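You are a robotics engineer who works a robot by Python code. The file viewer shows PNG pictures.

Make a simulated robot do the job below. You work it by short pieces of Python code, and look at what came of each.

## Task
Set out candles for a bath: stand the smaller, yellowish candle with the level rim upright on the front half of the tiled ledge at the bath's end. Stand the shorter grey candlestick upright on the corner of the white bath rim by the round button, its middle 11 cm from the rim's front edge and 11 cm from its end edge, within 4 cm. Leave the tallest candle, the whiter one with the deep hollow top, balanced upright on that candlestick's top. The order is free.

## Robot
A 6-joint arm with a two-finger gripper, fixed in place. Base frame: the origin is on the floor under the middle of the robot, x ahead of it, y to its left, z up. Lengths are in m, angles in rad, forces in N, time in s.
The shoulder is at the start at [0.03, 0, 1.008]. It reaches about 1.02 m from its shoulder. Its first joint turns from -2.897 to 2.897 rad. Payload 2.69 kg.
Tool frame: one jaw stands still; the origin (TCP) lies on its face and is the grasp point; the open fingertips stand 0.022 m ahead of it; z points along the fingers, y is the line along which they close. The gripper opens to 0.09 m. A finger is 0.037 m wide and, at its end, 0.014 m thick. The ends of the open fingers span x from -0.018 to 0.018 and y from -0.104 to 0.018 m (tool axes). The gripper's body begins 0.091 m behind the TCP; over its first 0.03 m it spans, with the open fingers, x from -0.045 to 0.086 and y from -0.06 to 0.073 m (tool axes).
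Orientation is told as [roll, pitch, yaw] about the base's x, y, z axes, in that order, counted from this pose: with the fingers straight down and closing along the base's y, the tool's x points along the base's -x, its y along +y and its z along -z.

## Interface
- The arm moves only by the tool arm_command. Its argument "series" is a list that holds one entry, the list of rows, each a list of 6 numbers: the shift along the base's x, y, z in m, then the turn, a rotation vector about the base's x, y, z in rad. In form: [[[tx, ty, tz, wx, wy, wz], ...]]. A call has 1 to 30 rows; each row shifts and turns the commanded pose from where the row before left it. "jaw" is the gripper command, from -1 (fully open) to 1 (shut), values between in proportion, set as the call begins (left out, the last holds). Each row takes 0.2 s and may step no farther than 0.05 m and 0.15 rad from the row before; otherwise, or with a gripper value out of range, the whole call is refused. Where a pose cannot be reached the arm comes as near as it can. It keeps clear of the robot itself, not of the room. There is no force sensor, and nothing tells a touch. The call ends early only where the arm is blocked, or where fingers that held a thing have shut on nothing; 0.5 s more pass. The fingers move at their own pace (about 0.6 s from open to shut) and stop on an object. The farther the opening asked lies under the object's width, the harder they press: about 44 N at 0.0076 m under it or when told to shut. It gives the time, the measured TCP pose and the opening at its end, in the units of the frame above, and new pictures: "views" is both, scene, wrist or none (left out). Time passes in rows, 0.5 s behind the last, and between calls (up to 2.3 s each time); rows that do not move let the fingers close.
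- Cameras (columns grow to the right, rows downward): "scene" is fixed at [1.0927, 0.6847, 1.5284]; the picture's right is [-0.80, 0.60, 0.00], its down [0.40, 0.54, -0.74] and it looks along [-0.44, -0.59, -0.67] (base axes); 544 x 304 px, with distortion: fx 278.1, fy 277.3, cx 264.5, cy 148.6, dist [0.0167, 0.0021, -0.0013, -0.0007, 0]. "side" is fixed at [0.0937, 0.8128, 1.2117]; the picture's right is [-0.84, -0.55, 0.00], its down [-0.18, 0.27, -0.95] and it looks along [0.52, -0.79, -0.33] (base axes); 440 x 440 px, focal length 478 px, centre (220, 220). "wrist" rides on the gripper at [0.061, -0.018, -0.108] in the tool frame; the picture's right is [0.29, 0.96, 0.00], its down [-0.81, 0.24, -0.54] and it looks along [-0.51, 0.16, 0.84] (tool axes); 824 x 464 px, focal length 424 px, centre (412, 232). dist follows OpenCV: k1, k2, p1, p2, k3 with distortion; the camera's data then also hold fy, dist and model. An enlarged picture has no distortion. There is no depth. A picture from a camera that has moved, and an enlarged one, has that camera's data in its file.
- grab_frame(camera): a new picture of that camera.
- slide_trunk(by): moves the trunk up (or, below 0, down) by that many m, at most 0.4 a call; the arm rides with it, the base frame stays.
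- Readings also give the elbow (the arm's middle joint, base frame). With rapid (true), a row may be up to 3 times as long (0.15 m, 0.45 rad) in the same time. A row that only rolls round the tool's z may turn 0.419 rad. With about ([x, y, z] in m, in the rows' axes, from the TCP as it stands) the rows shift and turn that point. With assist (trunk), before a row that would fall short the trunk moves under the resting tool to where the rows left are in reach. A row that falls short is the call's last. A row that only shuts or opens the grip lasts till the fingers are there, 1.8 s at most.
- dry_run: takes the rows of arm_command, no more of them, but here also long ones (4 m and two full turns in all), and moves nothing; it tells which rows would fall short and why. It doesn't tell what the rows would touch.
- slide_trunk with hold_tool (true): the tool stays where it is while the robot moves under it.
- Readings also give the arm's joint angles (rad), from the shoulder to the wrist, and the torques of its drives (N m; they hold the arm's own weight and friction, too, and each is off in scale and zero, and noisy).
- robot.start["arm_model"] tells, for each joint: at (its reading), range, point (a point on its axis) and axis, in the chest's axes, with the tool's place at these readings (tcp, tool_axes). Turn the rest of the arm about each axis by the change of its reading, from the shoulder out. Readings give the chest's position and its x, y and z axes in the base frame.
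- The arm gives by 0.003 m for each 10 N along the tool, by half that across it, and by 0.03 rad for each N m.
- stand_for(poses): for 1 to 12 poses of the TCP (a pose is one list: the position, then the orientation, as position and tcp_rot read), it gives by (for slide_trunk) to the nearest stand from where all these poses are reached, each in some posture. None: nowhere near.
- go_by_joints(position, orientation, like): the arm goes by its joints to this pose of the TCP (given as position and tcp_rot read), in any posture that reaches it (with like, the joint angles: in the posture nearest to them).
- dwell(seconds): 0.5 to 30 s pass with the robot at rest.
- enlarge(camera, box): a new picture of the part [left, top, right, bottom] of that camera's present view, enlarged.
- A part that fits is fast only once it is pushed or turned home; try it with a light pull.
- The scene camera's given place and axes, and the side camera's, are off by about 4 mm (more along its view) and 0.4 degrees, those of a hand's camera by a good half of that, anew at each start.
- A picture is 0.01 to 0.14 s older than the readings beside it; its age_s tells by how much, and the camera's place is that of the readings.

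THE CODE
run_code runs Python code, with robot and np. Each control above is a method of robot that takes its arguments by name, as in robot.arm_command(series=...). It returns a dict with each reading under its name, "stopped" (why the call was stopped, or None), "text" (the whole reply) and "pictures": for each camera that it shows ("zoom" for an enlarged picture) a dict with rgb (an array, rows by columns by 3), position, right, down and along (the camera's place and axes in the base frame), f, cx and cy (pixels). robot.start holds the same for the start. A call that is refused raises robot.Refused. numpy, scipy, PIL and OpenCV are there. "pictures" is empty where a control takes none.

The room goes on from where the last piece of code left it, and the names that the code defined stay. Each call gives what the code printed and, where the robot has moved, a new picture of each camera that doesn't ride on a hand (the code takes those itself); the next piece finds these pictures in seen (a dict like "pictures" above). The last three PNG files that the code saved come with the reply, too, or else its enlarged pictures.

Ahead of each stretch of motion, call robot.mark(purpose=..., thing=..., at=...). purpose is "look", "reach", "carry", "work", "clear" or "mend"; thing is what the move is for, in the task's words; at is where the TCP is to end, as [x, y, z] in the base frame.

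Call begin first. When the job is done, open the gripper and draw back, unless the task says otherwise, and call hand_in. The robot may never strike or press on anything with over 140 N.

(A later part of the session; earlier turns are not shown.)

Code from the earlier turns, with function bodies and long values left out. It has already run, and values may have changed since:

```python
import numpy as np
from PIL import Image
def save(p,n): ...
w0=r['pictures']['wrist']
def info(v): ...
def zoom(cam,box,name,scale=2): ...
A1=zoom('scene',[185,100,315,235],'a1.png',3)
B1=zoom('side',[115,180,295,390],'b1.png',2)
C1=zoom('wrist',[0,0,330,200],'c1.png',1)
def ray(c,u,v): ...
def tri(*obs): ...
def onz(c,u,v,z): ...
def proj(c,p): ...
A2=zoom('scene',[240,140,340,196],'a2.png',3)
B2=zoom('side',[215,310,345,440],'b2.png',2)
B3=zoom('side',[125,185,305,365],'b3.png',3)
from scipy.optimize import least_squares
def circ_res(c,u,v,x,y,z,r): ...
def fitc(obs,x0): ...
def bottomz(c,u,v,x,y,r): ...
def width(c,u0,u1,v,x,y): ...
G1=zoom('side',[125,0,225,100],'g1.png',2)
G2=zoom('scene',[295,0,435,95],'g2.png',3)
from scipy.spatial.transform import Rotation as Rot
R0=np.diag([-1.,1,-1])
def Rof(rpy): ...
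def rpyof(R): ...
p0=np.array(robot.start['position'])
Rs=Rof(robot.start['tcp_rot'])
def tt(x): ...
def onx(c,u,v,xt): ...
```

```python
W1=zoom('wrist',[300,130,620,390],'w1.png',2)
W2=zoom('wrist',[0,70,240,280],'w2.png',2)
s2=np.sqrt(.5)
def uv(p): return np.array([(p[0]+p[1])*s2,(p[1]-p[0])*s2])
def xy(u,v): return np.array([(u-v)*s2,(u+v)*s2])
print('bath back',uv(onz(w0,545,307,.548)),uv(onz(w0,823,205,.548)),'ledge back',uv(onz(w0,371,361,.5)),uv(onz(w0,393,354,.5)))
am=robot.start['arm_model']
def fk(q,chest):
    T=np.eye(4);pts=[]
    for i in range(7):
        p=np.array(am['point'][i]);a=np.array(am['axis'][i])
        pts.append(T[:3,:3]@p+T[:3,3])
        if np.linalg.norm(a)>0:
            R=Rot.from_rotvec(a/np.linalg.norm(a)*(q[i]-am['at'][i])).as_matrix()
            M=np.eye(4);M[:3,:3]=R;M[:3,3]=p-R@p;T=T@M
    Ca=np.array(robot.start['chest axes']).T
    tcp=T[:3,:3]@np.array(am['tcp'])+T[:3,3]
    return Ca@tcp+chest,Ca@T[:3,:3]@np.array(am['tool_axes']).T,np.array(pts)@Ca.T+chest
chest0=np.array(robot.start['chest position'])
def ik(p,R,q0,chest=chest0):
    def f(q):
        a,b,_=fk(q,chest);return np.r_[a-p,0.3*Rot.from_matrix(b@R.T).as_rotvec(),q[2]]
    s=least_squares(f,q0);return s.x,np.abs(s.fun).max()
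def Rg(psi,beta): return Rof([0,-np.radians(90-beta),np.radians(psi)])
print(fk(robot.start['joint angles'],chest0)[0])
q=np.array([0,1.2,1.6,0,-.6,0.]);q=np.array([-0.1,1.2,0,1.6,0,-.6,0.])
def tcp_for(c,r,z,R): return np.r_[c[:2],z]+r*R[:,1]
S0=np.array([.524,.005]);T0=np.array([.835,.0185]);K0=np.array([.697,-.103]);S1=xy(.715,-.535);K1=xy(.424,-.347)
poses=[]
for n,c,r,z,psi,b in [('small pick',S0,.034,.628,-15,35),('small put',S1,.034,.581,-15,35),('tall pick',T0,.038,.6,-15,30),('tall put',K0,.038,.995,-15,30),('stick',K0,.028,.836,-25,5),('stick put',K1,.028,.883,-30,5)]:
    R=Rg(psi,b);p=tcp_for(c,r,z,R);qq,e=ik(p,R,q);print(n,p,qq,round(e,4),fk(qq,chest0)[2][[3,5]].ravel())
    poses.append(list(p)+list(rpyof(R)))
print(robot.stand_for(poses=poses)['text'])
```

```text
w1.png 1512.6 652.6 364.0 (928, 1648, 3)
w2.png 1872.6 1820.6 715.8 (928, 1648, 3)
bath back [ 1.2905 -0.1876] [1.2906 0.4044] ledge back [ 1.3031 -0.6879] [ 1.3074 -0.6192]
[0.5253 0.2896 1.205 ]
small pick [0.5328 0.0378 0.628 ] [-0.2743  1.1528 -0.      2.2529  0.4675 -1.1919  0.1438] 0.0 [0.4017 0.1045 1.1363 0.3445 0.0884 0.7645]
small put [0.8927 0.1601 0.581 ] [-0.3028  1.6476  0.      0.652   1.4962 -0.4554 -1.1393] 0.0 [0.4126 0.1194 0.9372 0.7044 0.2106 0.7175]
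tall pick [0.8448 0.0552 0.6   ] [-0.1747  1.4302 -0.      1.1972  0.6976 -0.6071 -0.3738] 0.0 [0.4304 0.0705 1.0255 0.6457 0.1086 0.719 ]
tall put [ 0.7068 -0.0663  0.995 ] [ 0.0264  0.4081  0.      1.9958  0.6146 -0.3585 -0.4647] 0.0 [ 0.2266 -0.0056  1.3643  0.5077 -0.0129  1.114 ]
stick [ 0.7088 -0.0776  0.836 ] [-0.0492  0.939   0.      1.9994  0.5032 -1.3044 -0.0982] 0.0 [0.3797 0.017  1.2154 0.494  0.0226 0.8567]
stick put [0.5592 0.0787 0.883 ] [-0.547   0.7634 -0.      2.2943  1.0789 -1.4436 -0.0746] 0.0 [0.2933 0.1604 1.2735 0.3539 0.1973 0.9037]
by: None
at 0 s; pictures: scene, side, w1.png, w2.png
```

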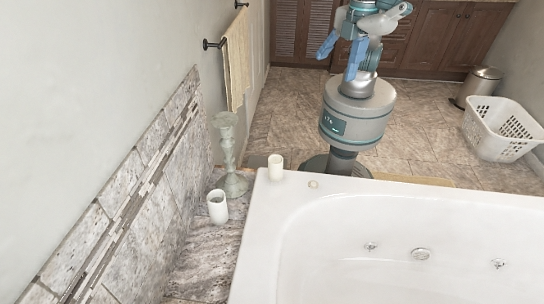

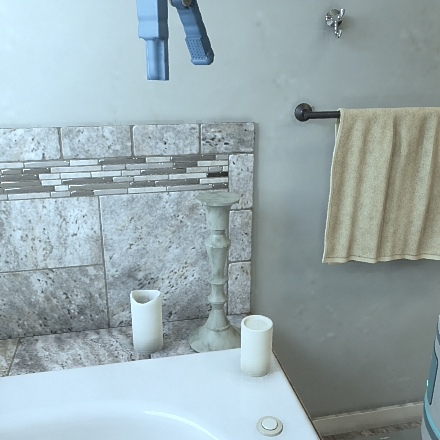

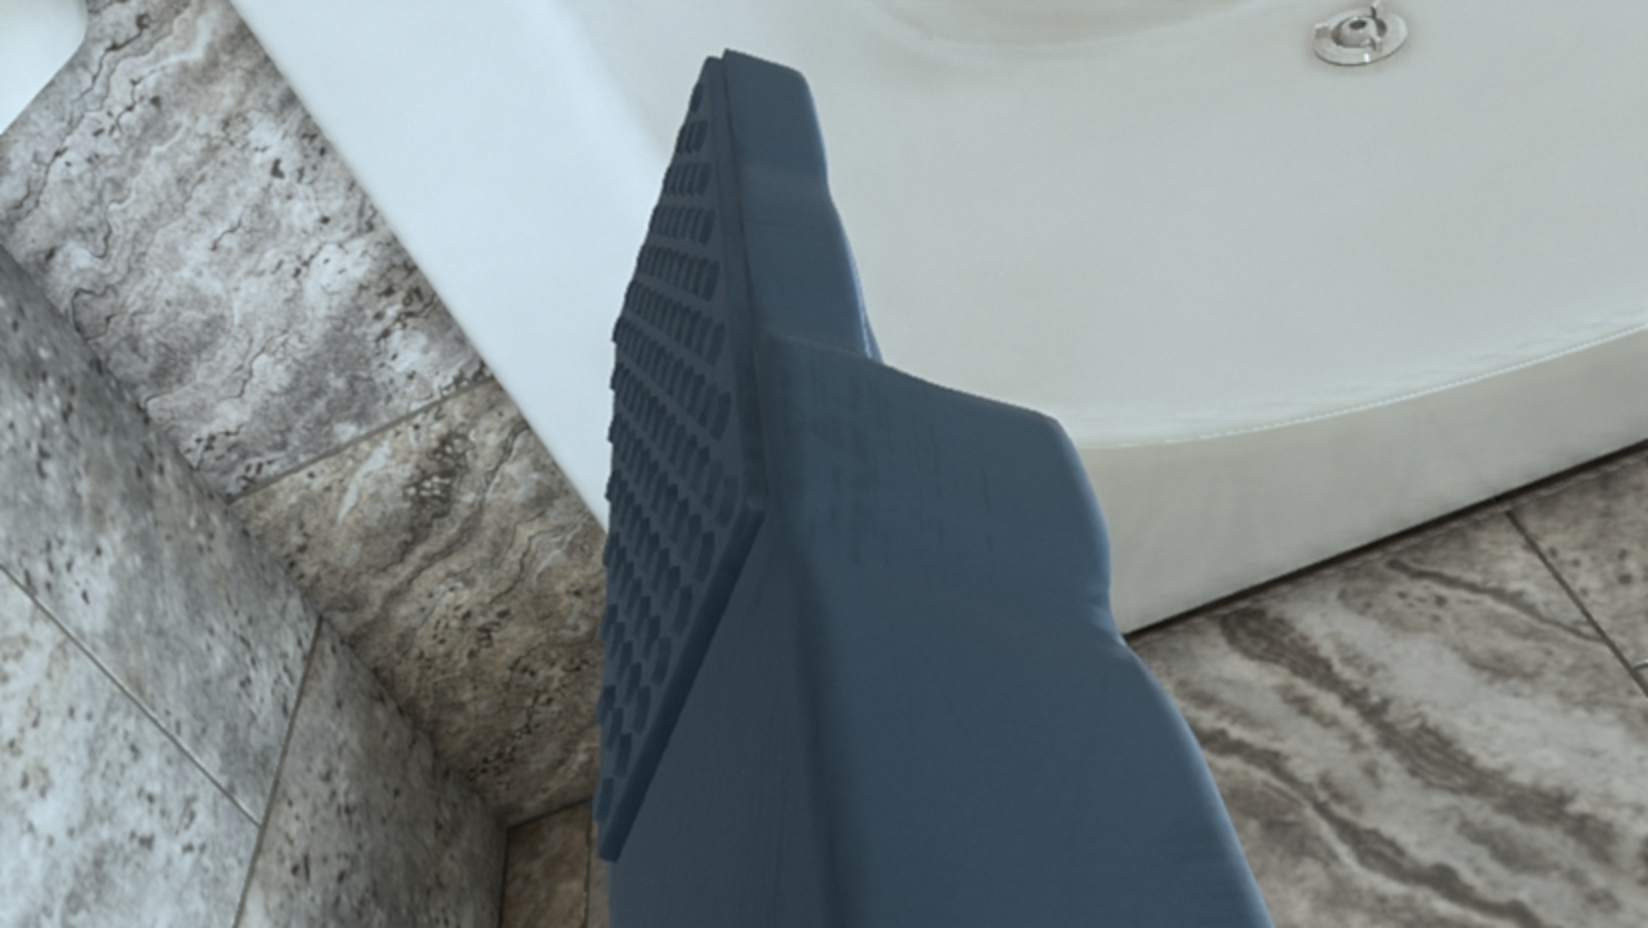

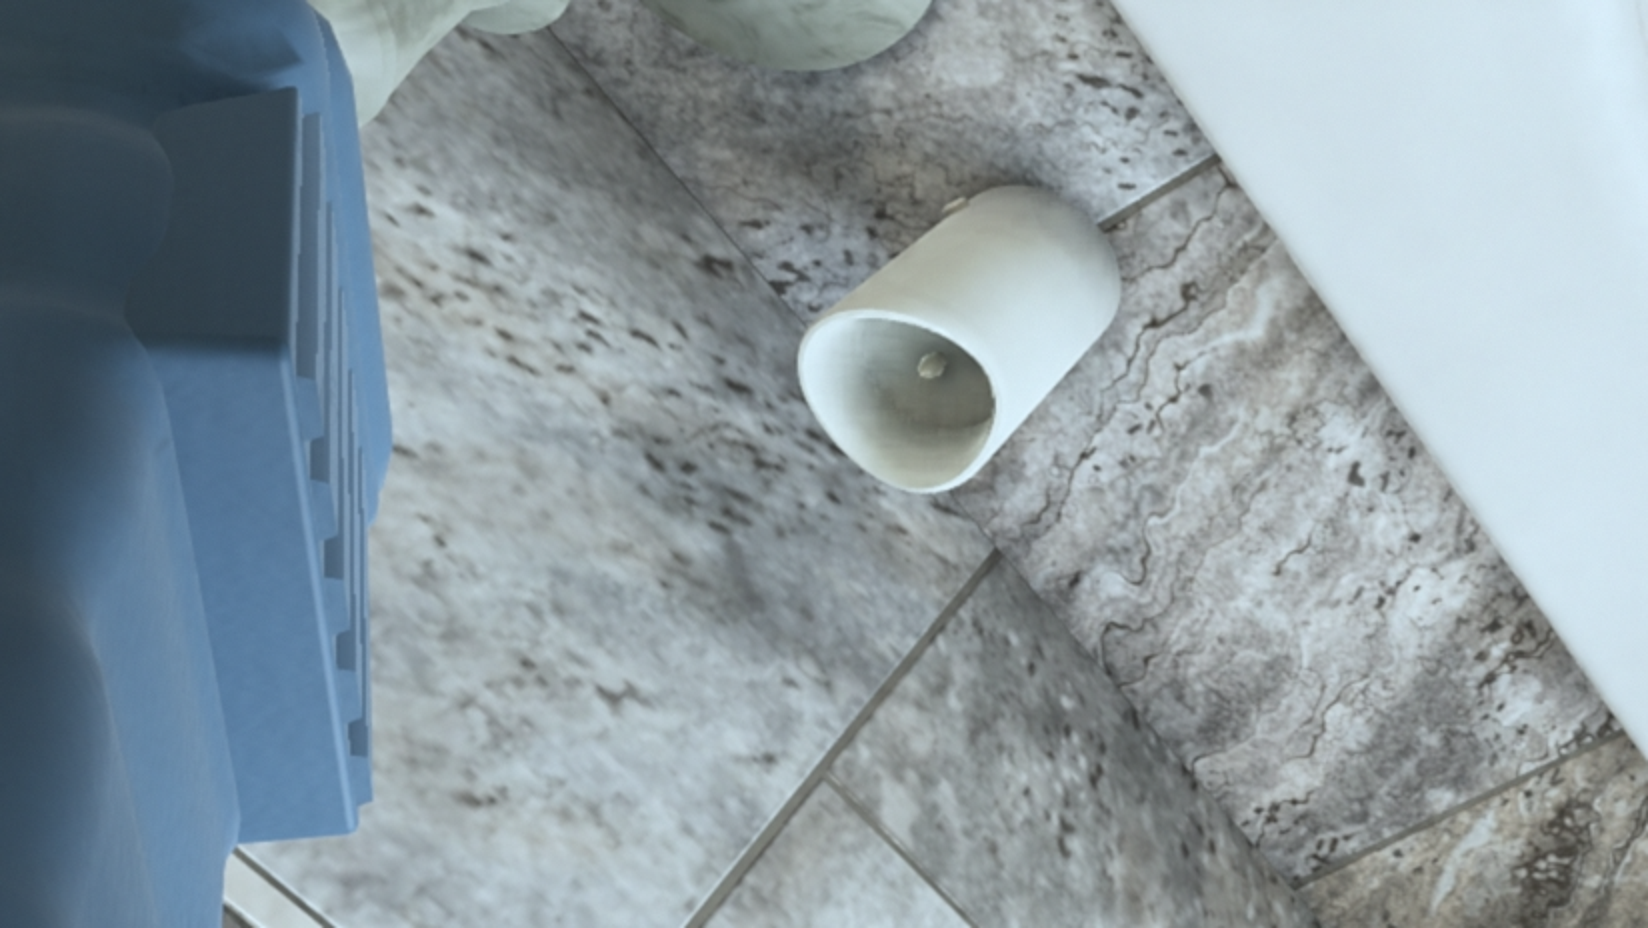

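```python
for P in poses:
    print(np.round(P,3),robot.stand_for(poses=[P])['text'])
def ony(c,u,v,yt):
    o,d=ray(c,u,v);o=Rs.T@(o-p0);d=Rs.T@d
    return o+d*(yt-o[1])/d[1]
print('fixed pad',ony(W1,708,60,0),ony(W1,750,510,0),ony(W1,600,855,0),ony(W1,614,325,0))
print('mov pad',onx(W2,287,345,.013),onx(W2,355,832,-.013),onx(W2,297,88,.013))
for P in poses:
    R=Rof(P[3:]);row=list(np.array(P[:3])-p0)+list(Rot.from_matrix(R@Rs.T).as_rotvec())
    print(robot.dry_run(series=[[row]])['text'])
```

```text
[ 0.533  0.038  0.628  0.    -0.96  -0.262] by: 0.0
[ 0.893  0.16   0.581  0.    -0.96  -0.262] by: None
[ 0.845  0.055  0.6    0.    -1.047 -0.262] by: 0.0
[ 0.707 -0.066  0.995  0.    -1.047 -0.262] by: 0.0
[ 0.709 -0.078  0.836 -0.    -1.484 -0.436] by: 0.0
[ 0.559  0.079  0.883 -0.    -1.484 -0.524] by: 0.0
fixed pad [0.0154 0.     0.0184] [ 0.0162  0.     -0.0465] [-0.0124  0.     -0.046 ] [-0.0148  0.      0.021 ]
mov pad [ 0.013  -0.0738 -0.0314] [-0.013  -0.073  -0.0328] [ 0.013  -0.0894 -0.0062]
would fall short: row 1 (row 1: joint 6 at its end (1 is at the shoulder); short by 0.134 m and 0.227 rad; another posture of the arm reaches the last pose; with assist the robot looks for a place from which the rows are in reach)
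every row is in reach
every row is in reach
every row is in reach
would fall short: row 1 (row 1: joint 6 at its end (1 is at the shoulder); short by 0.012 m and 0.035 rad; another posture of the arm reaches the last pose; with assist the robot looks for a place from which the rows are in reach)
would fall short: row 1 (row 1: joint 6 at its end (1 is at the shoulder); short by 0.012 m and 0.052 rad; another posture of the arm reaches the last pose; with assist the robot looks for a place from which the rows are in reach)
at 0 s; pictures: scene, side
```

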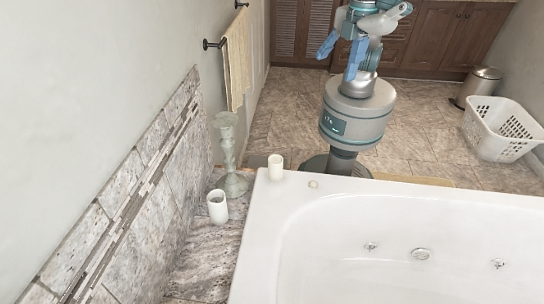

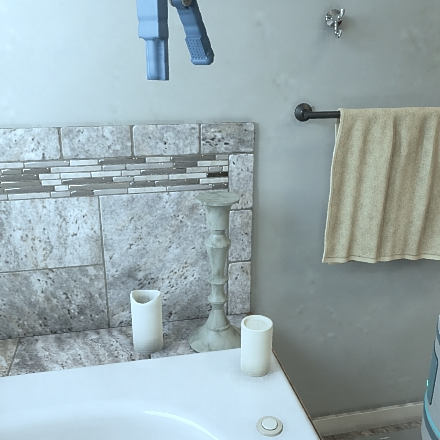

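```python
def fwd(R): 
    f=R[:,2].copy();f[2]=0;return f/np.linalg.norm(f)
def grasp(c,r,z,R,fc=0.011,gap=0.0): return np.r_[c[:2],z]+(r+gap)*R[:,1]-fc*fwd(R)
# forearm axis distance to the candlestick if it stood on the rim corner first
for psi in (0,-15,-30,-45):
    R=Rg(psi,30);qq,e=ik(grasp(T0,.038,.6,R),R,q);P=fk(qq,chest0)[2]
    seg=np.linspace(P[3],P[5],60);d=min(np.hypot(max(np.linalg.norm(s[:2]-K1)-r,0),s[2]-z) for s in seg for r,z in [(.053,.94),(.028,.89),(.033,.824),(.02,.77)])
    print(psi,round(e,4),'forearm axis to stick',round(d,3))
RT=Rg(-15,30);pre=grasp(T0,.038,.6,RT,gap=.006)-0.10*RT[:,2]
qpre,e=ik(pre,RT,q);print(pre,qpre,e)
qs=np.array(robot.start['joint angles'])
for t in np.linspace(0,1,11):
    a,b,P=fk(qs+(qpre-qs)*t,chest0);d=(pre-p0)/np.linalg.norm(pre-p0)
    print(a,'off line',round(np.linalg.norm(np.cross(a-p0,d)),3),'jaw',a-.104*b[:,1],'v',uv(a-.104*b[:,1])[1].round(3))
```

```text
0 0.0 forearm axis to stick 0.0
-15 0.0 forearm axis to stick 0.009
-30 0.0 forearm axis to stick 0.033
-45 0.0 forearm axis to stick 0.066
[0.7521 0.0863 0.65  ] [-0.2611  1.2078  0.      1.6332  0.6508 -0.7958 -0.209 ] 1.1980094694052923e-10
[0.5253 0.2896 1.205 ] off line 0.004 jaw [0.5253 0.1856 1.2049] v -0.24
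[0.5786 0.3188 1.1384] off line 0.056 jaw [0.5834 0.2156 1.1272] v -0.26
[0.627  0.3397 1.0727] off line 0.105 jaw [0.6346 0.2381 1.052 ] v -0.28
[0.6708 0.35   1.0087] off line 0.144 jaw [0.6797 0.2503 0.9804] v -0.304
[0.7099 0.3482 0.9465] off line 0.169 jaw [0.7183 0.25   0.9132] v -0.331
[0.743  0.3329 0.8863] off line 0.179 jaw [0.7495 0.2354 0.8507] v -0.364
[0.7683 0.304  0.8286] off line 0.174 jaw [0.7714 0.2061 0.7938] v -0.4
[0.7837 0.2623 0.7744] off line 0.153 jaw [0.7816 0.163  0.7435] v -0.437
[0.787  0.2097 0.7252] off line 0.115 jaw [0.7779 0.1089 0.7014] v -0.473
[0.7766 0.1496 0.683 ] off line 0.063 jaw [0.7591 0.048  0.6696] v -0.503
[0.7521 0.0863 0.65  ] off line 0.0 jaw [ 0.7252 -0.0142  0.65  ] v -0.523
at 0 s; pictures: none, as the robot has not moved
```

```python
robot.mark(purpose='reach',thing='tallest candle',at=[float(a) for a in grasp(T0,.038,.6,RT)])
r=robot.go_by_joints(position=[float(a) for a in pre],orientation=[float(a) for a in rpyof(RT)],like=[float(a) for a in qpre])
print(r['text']);last=r
w1=robot.grab_frame(camera='wrist')['pictures']['wrist'];save(w1,'w.png');print(info(w1))
A3=zoom('scene',[185,130,345,240],'a3.png',3)
B4=zoom('side',[80,220,260,400],'b4.png',3)
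```

```text
t: 4.4
position: [0.7513, 0.0862, 0.6487]
tcp_rot: [0.003, -1.048, -0.265]
grip_width: 0.09
joint angles: [-0.262, 1.199, 0.0, 1.651, 0.642, -0.806, -0.195]
joint torques: [-2.72, -28.66, 0.29, -3.6, -0.17, -1.33, 0.22]
elbow: [0.4103, 0.1006, 1.1161]
trunk travel left (down, up): [-0.077, 0.463]
chest position: [0.0035, 0.001, 1.0078]
chest axes: [[1.0, 0.0, -0.0037], [0.0, 1.0, -0.0008], [0.0037, 0.0008, 1.0]]
{'position': array([0.6263, 0.101 , 0.6504]), 'right': array([ 0.1088,  0.9625, -0.2485]), 'down': array([0.0042, 0.2496, 0.9683]), 'along': array([ 0.994 , -0.1064,  0.0232]), 'f': 423.8, 'cx': 412.0, 'cy': 232.0, 'age_s': 0.015}
a3.png 2325.0 811.1999999999999 155.39999999999998 (921, 1632, 3)
b4.png 3501.6000000000004 1026.6 -0.0 (1320, 1320, 3)
at 4 s; pictures: scene, side, w.png, a3.png, b4.png
```

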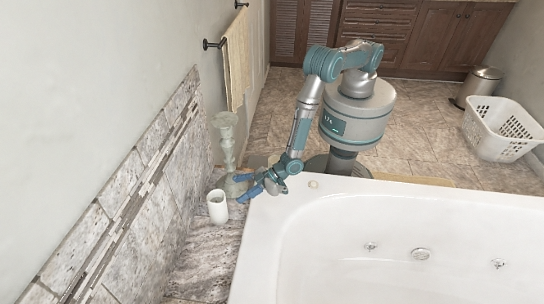

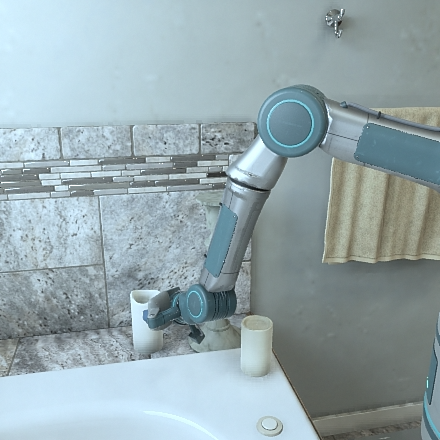

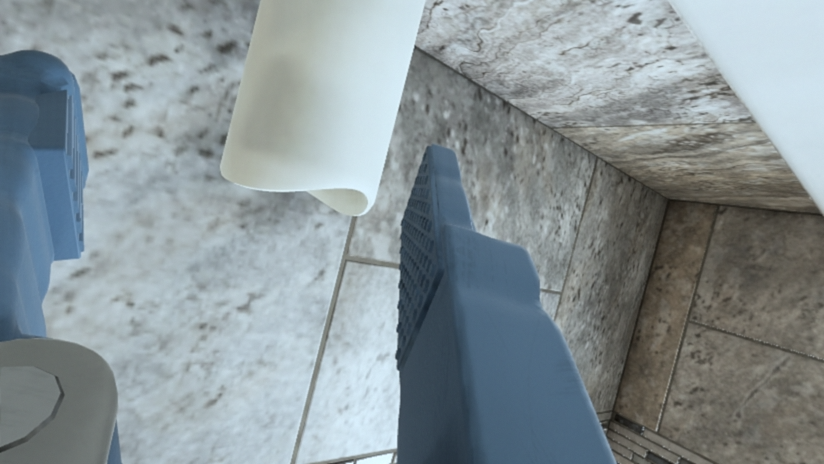

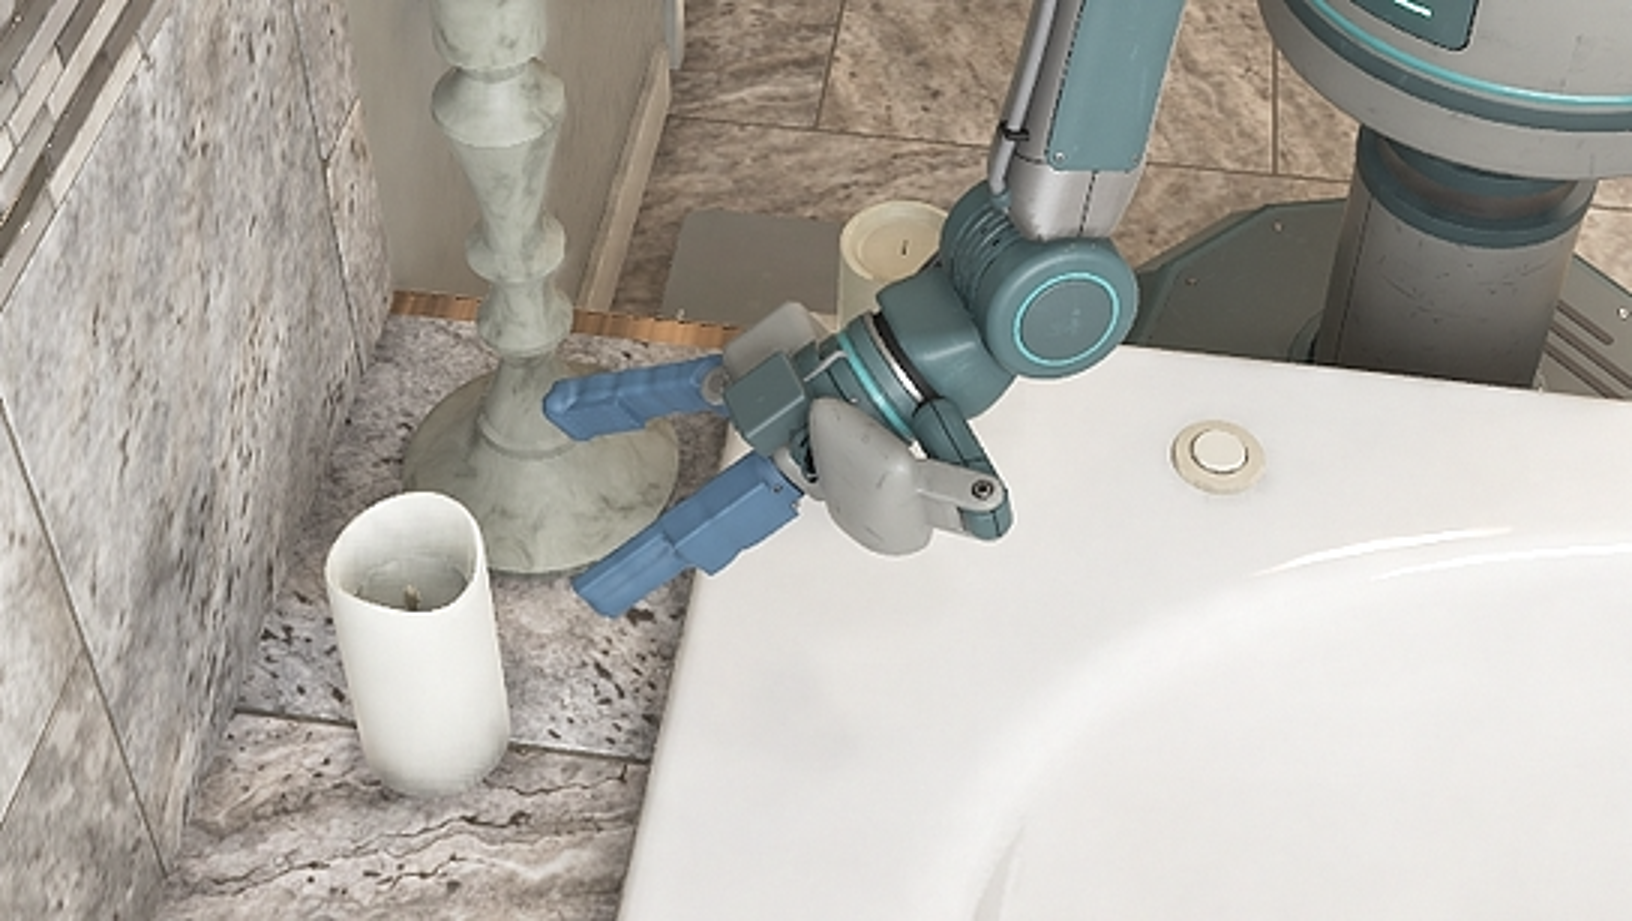

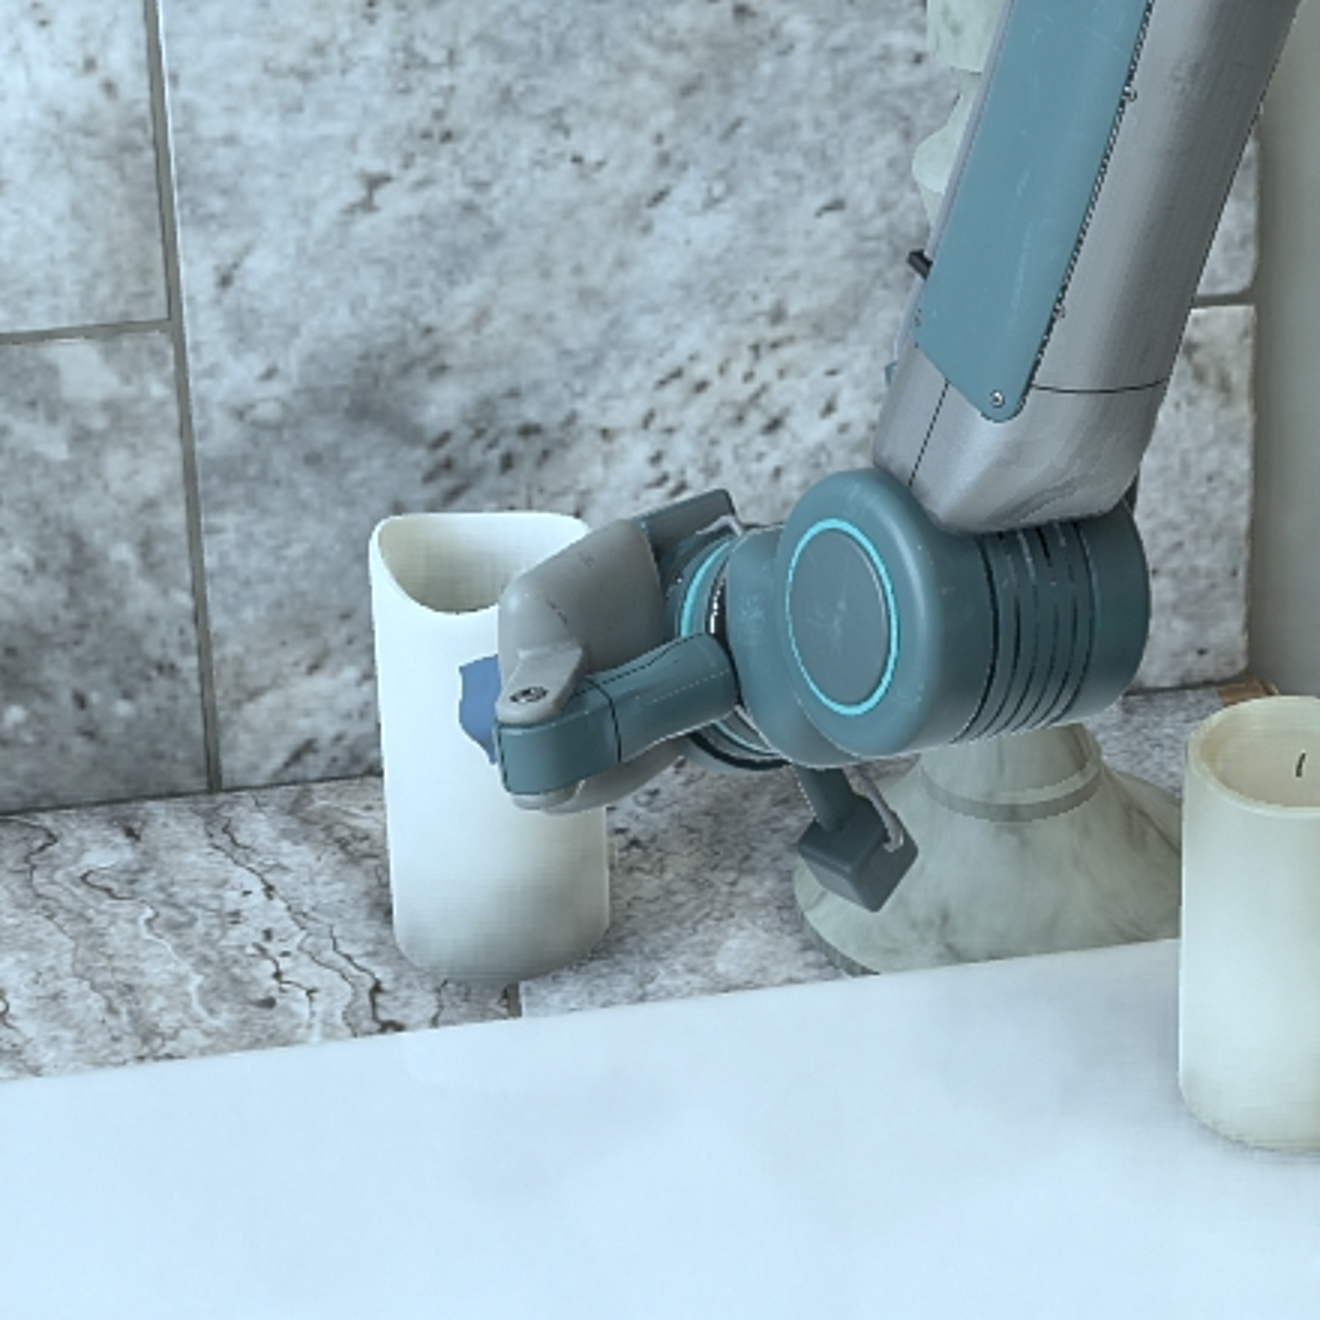

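```python
W3=zoom('wrist',[190,0,470,230],'w3.png',2)
import cv2
def overlay(c,items,name):
    im=np.ascontiguousarray(np.array(c['rgb']).astype(np.uint8).copy())
    for (x,y,z,r) in items:
        t=np.linspace(0,2*np.pi,181);P=np.stack([x+r*np.cos(t),y+r*np.sin(t),z+0*t],1)
        qq=proj(c,P)-0.5;cv2.polylines(im,[np.round(qq*16).astype(np.int32)],True,(255,0,0),1,cv2.LINE_AA,4)
    Image.fromarray(im).save(name)
overlay(W3,[(T0[0],T0[1],z,.0379) for z in (.56,.58,.6,.62)],'w3.png')
def az(c,u,v):
    o,d=ray(c,u,v);return np.arctan2(d[1],d[0])
print([az(w1,*p) for p in [(260,0),(222,165),(425,0),(375,200)]])
pc=np.array(last['position']);Rc=Rof(last['tcp_rot'])
for t in ([-.018,.0015,.0216],[-.018,.008,.0216],[.018,.008,.0216]): print(proj(A3,pc+Rc@np.array(t)))
```

```text
w3.png 1709.8 1154.8 936.0 (928, 1648, 3)
[np.float64(-0.5531643053613182), np.float64(-0.5486592895829581), np.float64(-0.21137294746076848), np.float64(-0.2095204216849637)]
[576.5014 581.4005]
[580.6968 591.8614]
[621.1982 621.028 ]
at 4 s; pictures: w3.png
```

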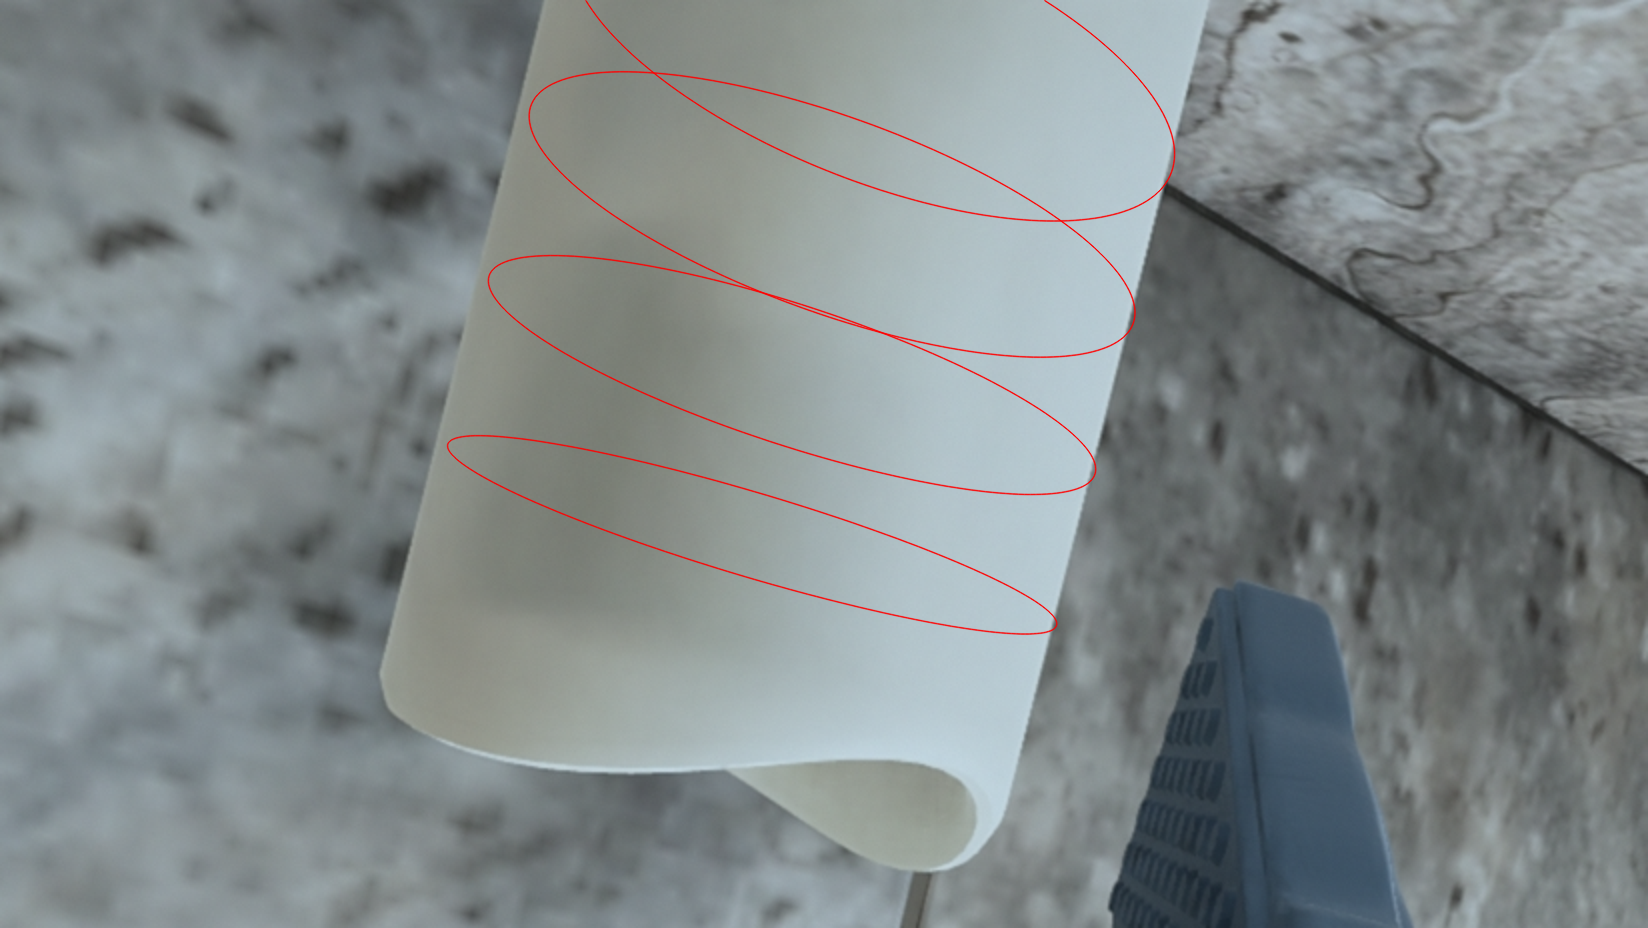

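```python
from scipy.spatial.transform import Slerp
from scipy.ndimage import gaussian_filter1d
cmd={'p':pre.copy(),'R':RT.copy()}
def plan(wps,vmax=0.18,wmax=0.5,acc=0.25,blend=0.015,vend=0.0):
    # wps: list of (p,R[,speed on the way to it]); gives rows along one rounded path
    P=[cmd['p']]+[np.array(w[0],float) for w in wps];RR=[cmd['R']]+[w[1] for w in wps]
    X=[];V=[];ds=0.0005
    rv=[Rot.from_matrix(R@RR[0].T).as_rotvec() for R in RR]
    k=vmax/wmax
    for i in range(len(wps)):
        a=np.r_[P[i],rv[i]];b=np.r_[P[i+1],rv[i+1]]
        L=max(np.linalg.norm(b[:3]-a[:3]),k*np.linalg.norm(b[3:]-a[3:]));n=max(int(L/ds),2)
        X+=list(np.linspace(a,b,n,endpoint=False));V+=[wps[i][2] if len(wps[i])>2 else vmax]*n
    X=np.array(X+[b]);V=np.array(V+[V[-1]])
    if len(wps)>1 and blend>0:
        m=min(len(X)-1,int(4*blend/ds));E=np.vstack([2*X[0]-X[m:0:-1],X,2*X[-1]-X[-2:-m-2:-1]])
        Y=gaussian_filter1d(E,m/4,axis=0)[m:-m];Y[0]=X[0];Y[-1]=X[-1];X=Y
    d=np.maximum(np.linalg.norm(np.diff(X[:,:3],axis=0),axis=1),k*np.linalg.norm(np.diff(X[:,3:],axis=0),axis=1))
    V[0]=0;V[-1]=vend
    for i in range(1,len(V)): V[i]=min(V[i],np.sqrt(V[i-1]**2+2*acc*d[i-1]))
    for i in range(len(V)-2,-1,-1): V[i]=min(V[i],np.sqrt(V[i+1]**2+2*acc*d[i]))
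    t=np.r_[0,np.cumsum(2*d/(V[1:]+V[:-1]))];n=int(np.ceil(t[-1]/0.2))
    ts=np.linspace(0,t[-1],n+1);Z=np.stack([np.interp(ts,t,X[:,j]) for j in range(6)],1)
    rows=[[float(a) for a in np.r_[Z[i+1,:3]-Z[i,:3],(Rot.from_rotvec(Z[i+1,3:])*Rot.from_rotvec(Z[i,3:]).inv()).as_rotvec()]] for i in range(n)]
    path=[(z[:3],Rot.from_rotvec(z[3:]).as_matrix()@RR[0]) for z in Z]
    return rows,path
def run(pl,jaw=None):
    global last
    rows,path=pl
    kw={} if jaw is None else {'jaw':jaw}
    r=robot.arm_command(series=[rows],**kw);last=r
    cmd['p'],cmd['R']=path[-1][0].copy(),path[-1][1].copy()
    print(len(rows),'rows; stopped',r['stopped'],'pos',r['position'],'err',np.array(r['position'])-cmd['p'],'rot',r['tcp_rot'],'w',r['grip_width'],'\n q',r['joint angles'],'tau',r['joint torques'])
    return r
def grip(j,n=1):
    global last
    r=robot.arm_command(series=[[[0.]*6]*n],jaw=j);last=r
    print('grip',r['stopped'],r['position'],r['tcp_rot'],r['grip_width'],r['joint torques']);return r
T0=np.array([.834,.018])
gT=grasp(T0,.038,.602,RT,gap=.001)
pl=plan([(gT-0.015*RT[:,2]+0.004*RT[:,1],RT,0.1),(gT,RT,0.04)],blend=0.003)
print(robot.dry_run(series=[pl[0]])['text'])
run(pl)
w2=robot.grab_frame(camera='wrist')['pictures']['wrist'];overlay(w2,[(T0[0],T0[1],z,.038) for z in (.58,.62)],'w.png')
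A4=zoom('scene',[190,170,290,235],'a4.png',3)
B5=zoom('side',[90,250,220,380],'b5.png',2)
```

```text
every row is in reach
8 rows; stopped None pos [0.8336, 0.0592, 0.6019] err [ 0.0001  0.0007 -0.0001] rot [0.003, -1.048, -0.265] w 0.09 
 q [-0.183, 1.396, 0.0, 1.272, 0.668, -0.646, -0.328] tau [-2.68, -31.35, 0.32, -5.4, -0.25, -1.33, 0.18]
a4.png 3935.3999999999996 1161.6 -304.5 (921, 1632, 3)
b5.png 3232.4 880.0 -203.0 (880, 880, 3)
at 6 s; pictures: scene, side, w.png, a4.png, b5.png
```

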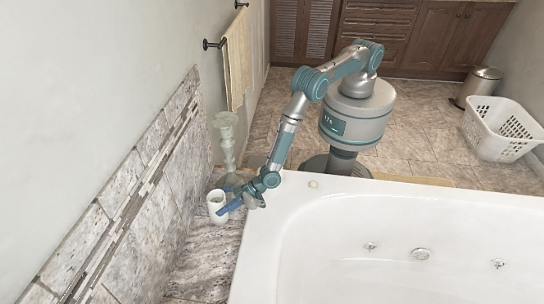

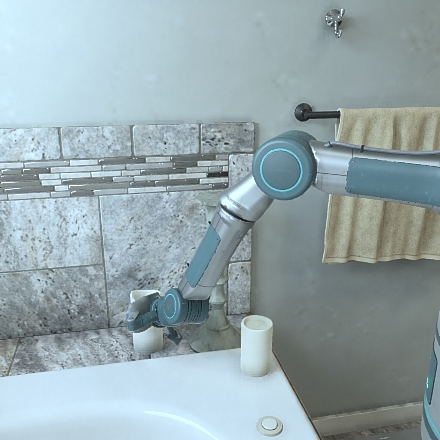

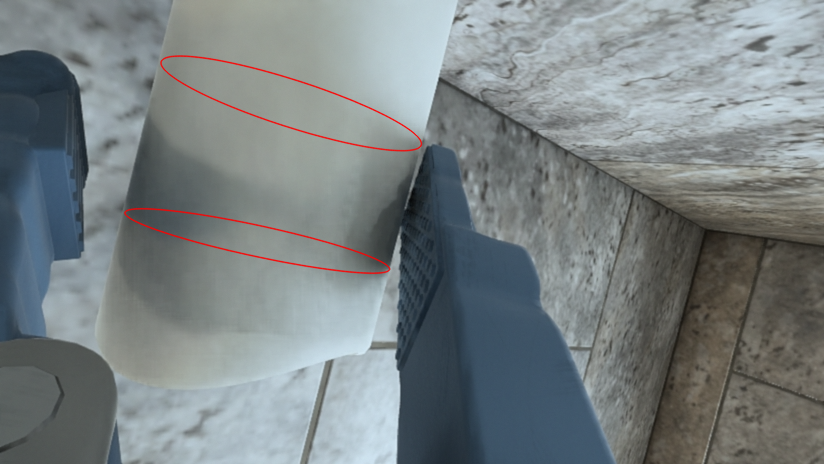

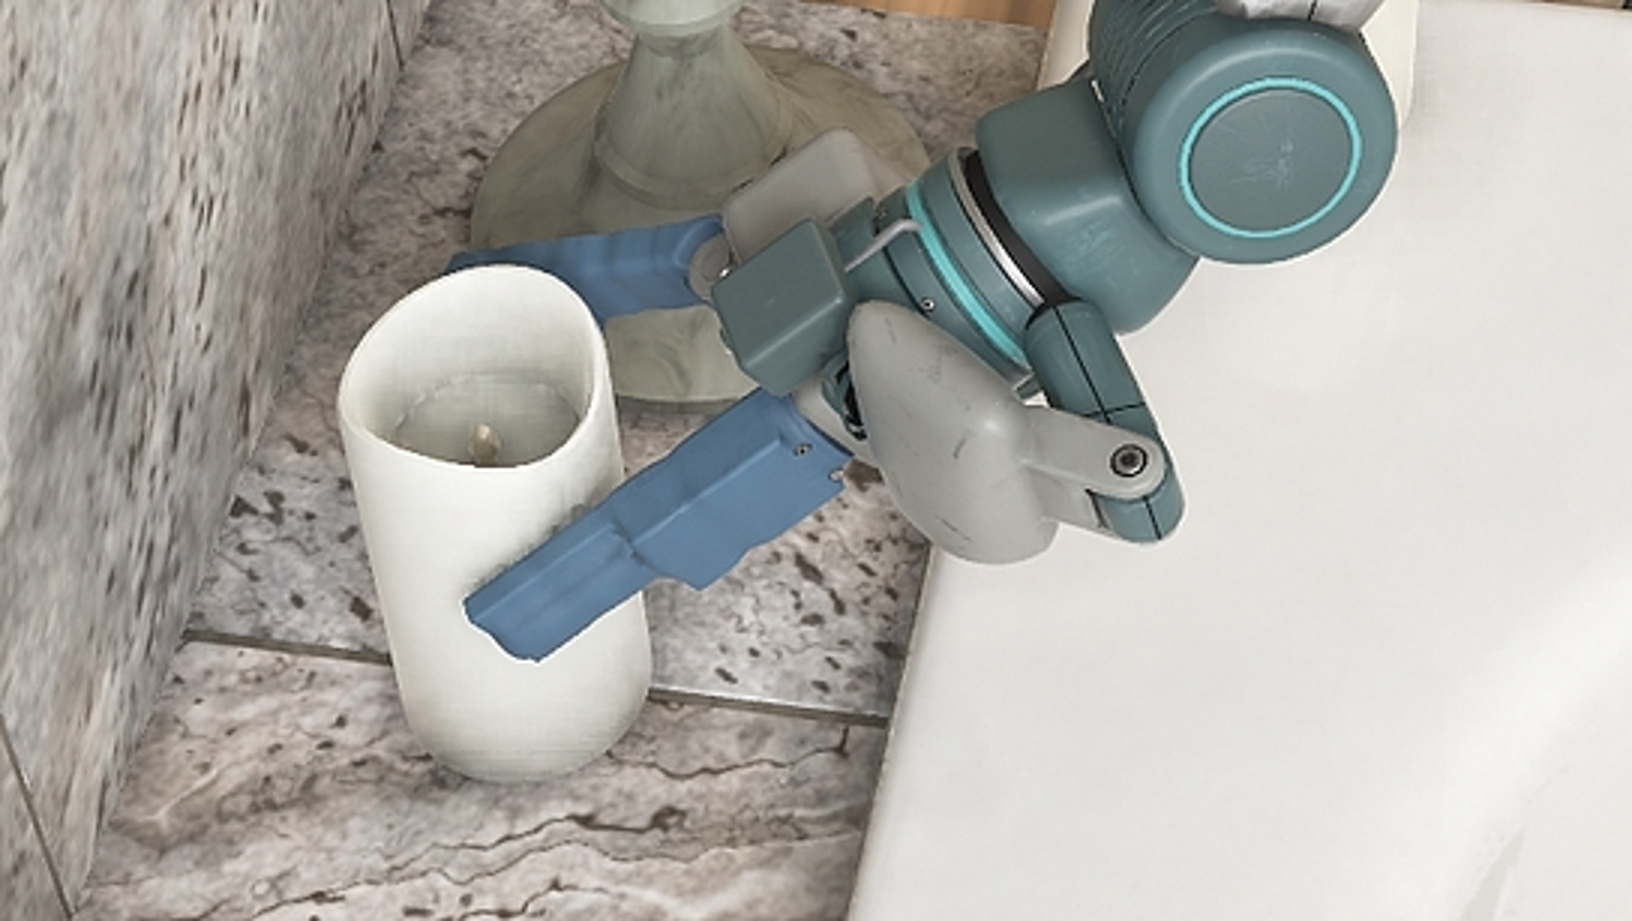

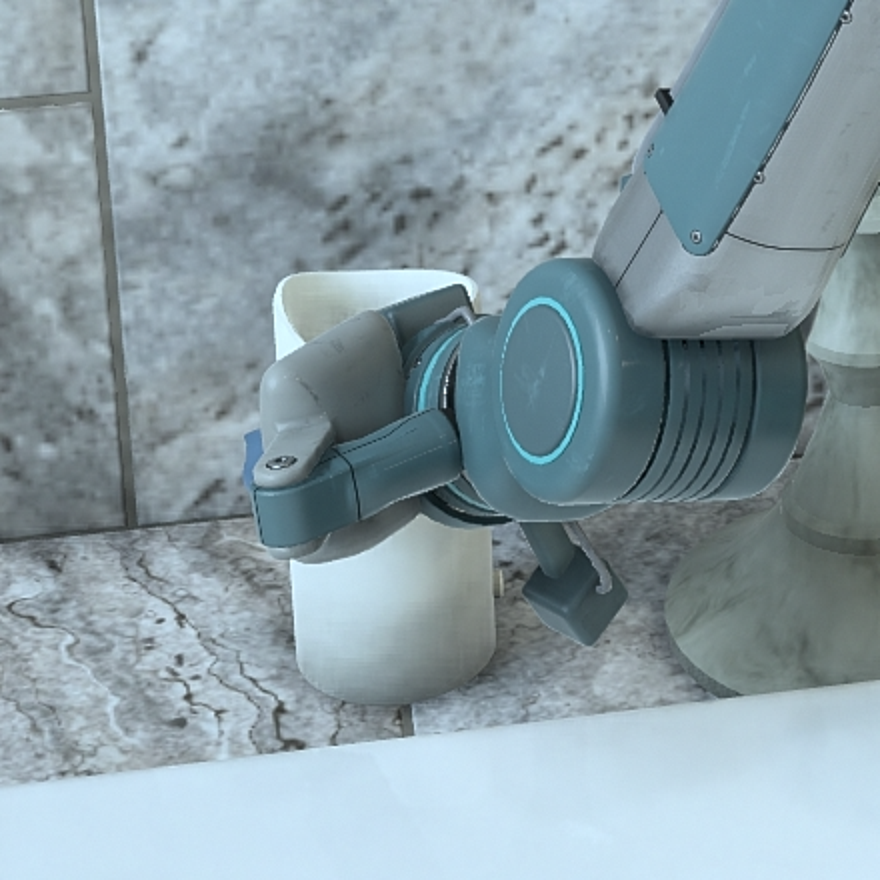

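```python
grip(1.0)
w3=robot.grab_frame(camera='wrist')['pictures']['wrist'];overlay(w3,[(T0[0],T0[1],z,.038) for z in (.56,.58,.62,.64)],'w.png')
A5=zoom('scene',[190,170,290,235],'a5.png',3)
```

```text
grip None [0.8344, 0.0579, 0.6033] [0.001, -1.048, -0.264] 0.0782 [-3.83, -28.71, 0.19, -3.99, -0.16, -0.78, 0.21]
a5.png 3935.3999999999996 1161.6 -304.5 (921, 1632, 3)
at 7 s; pictures: scene, side, w.png, a5.png
```

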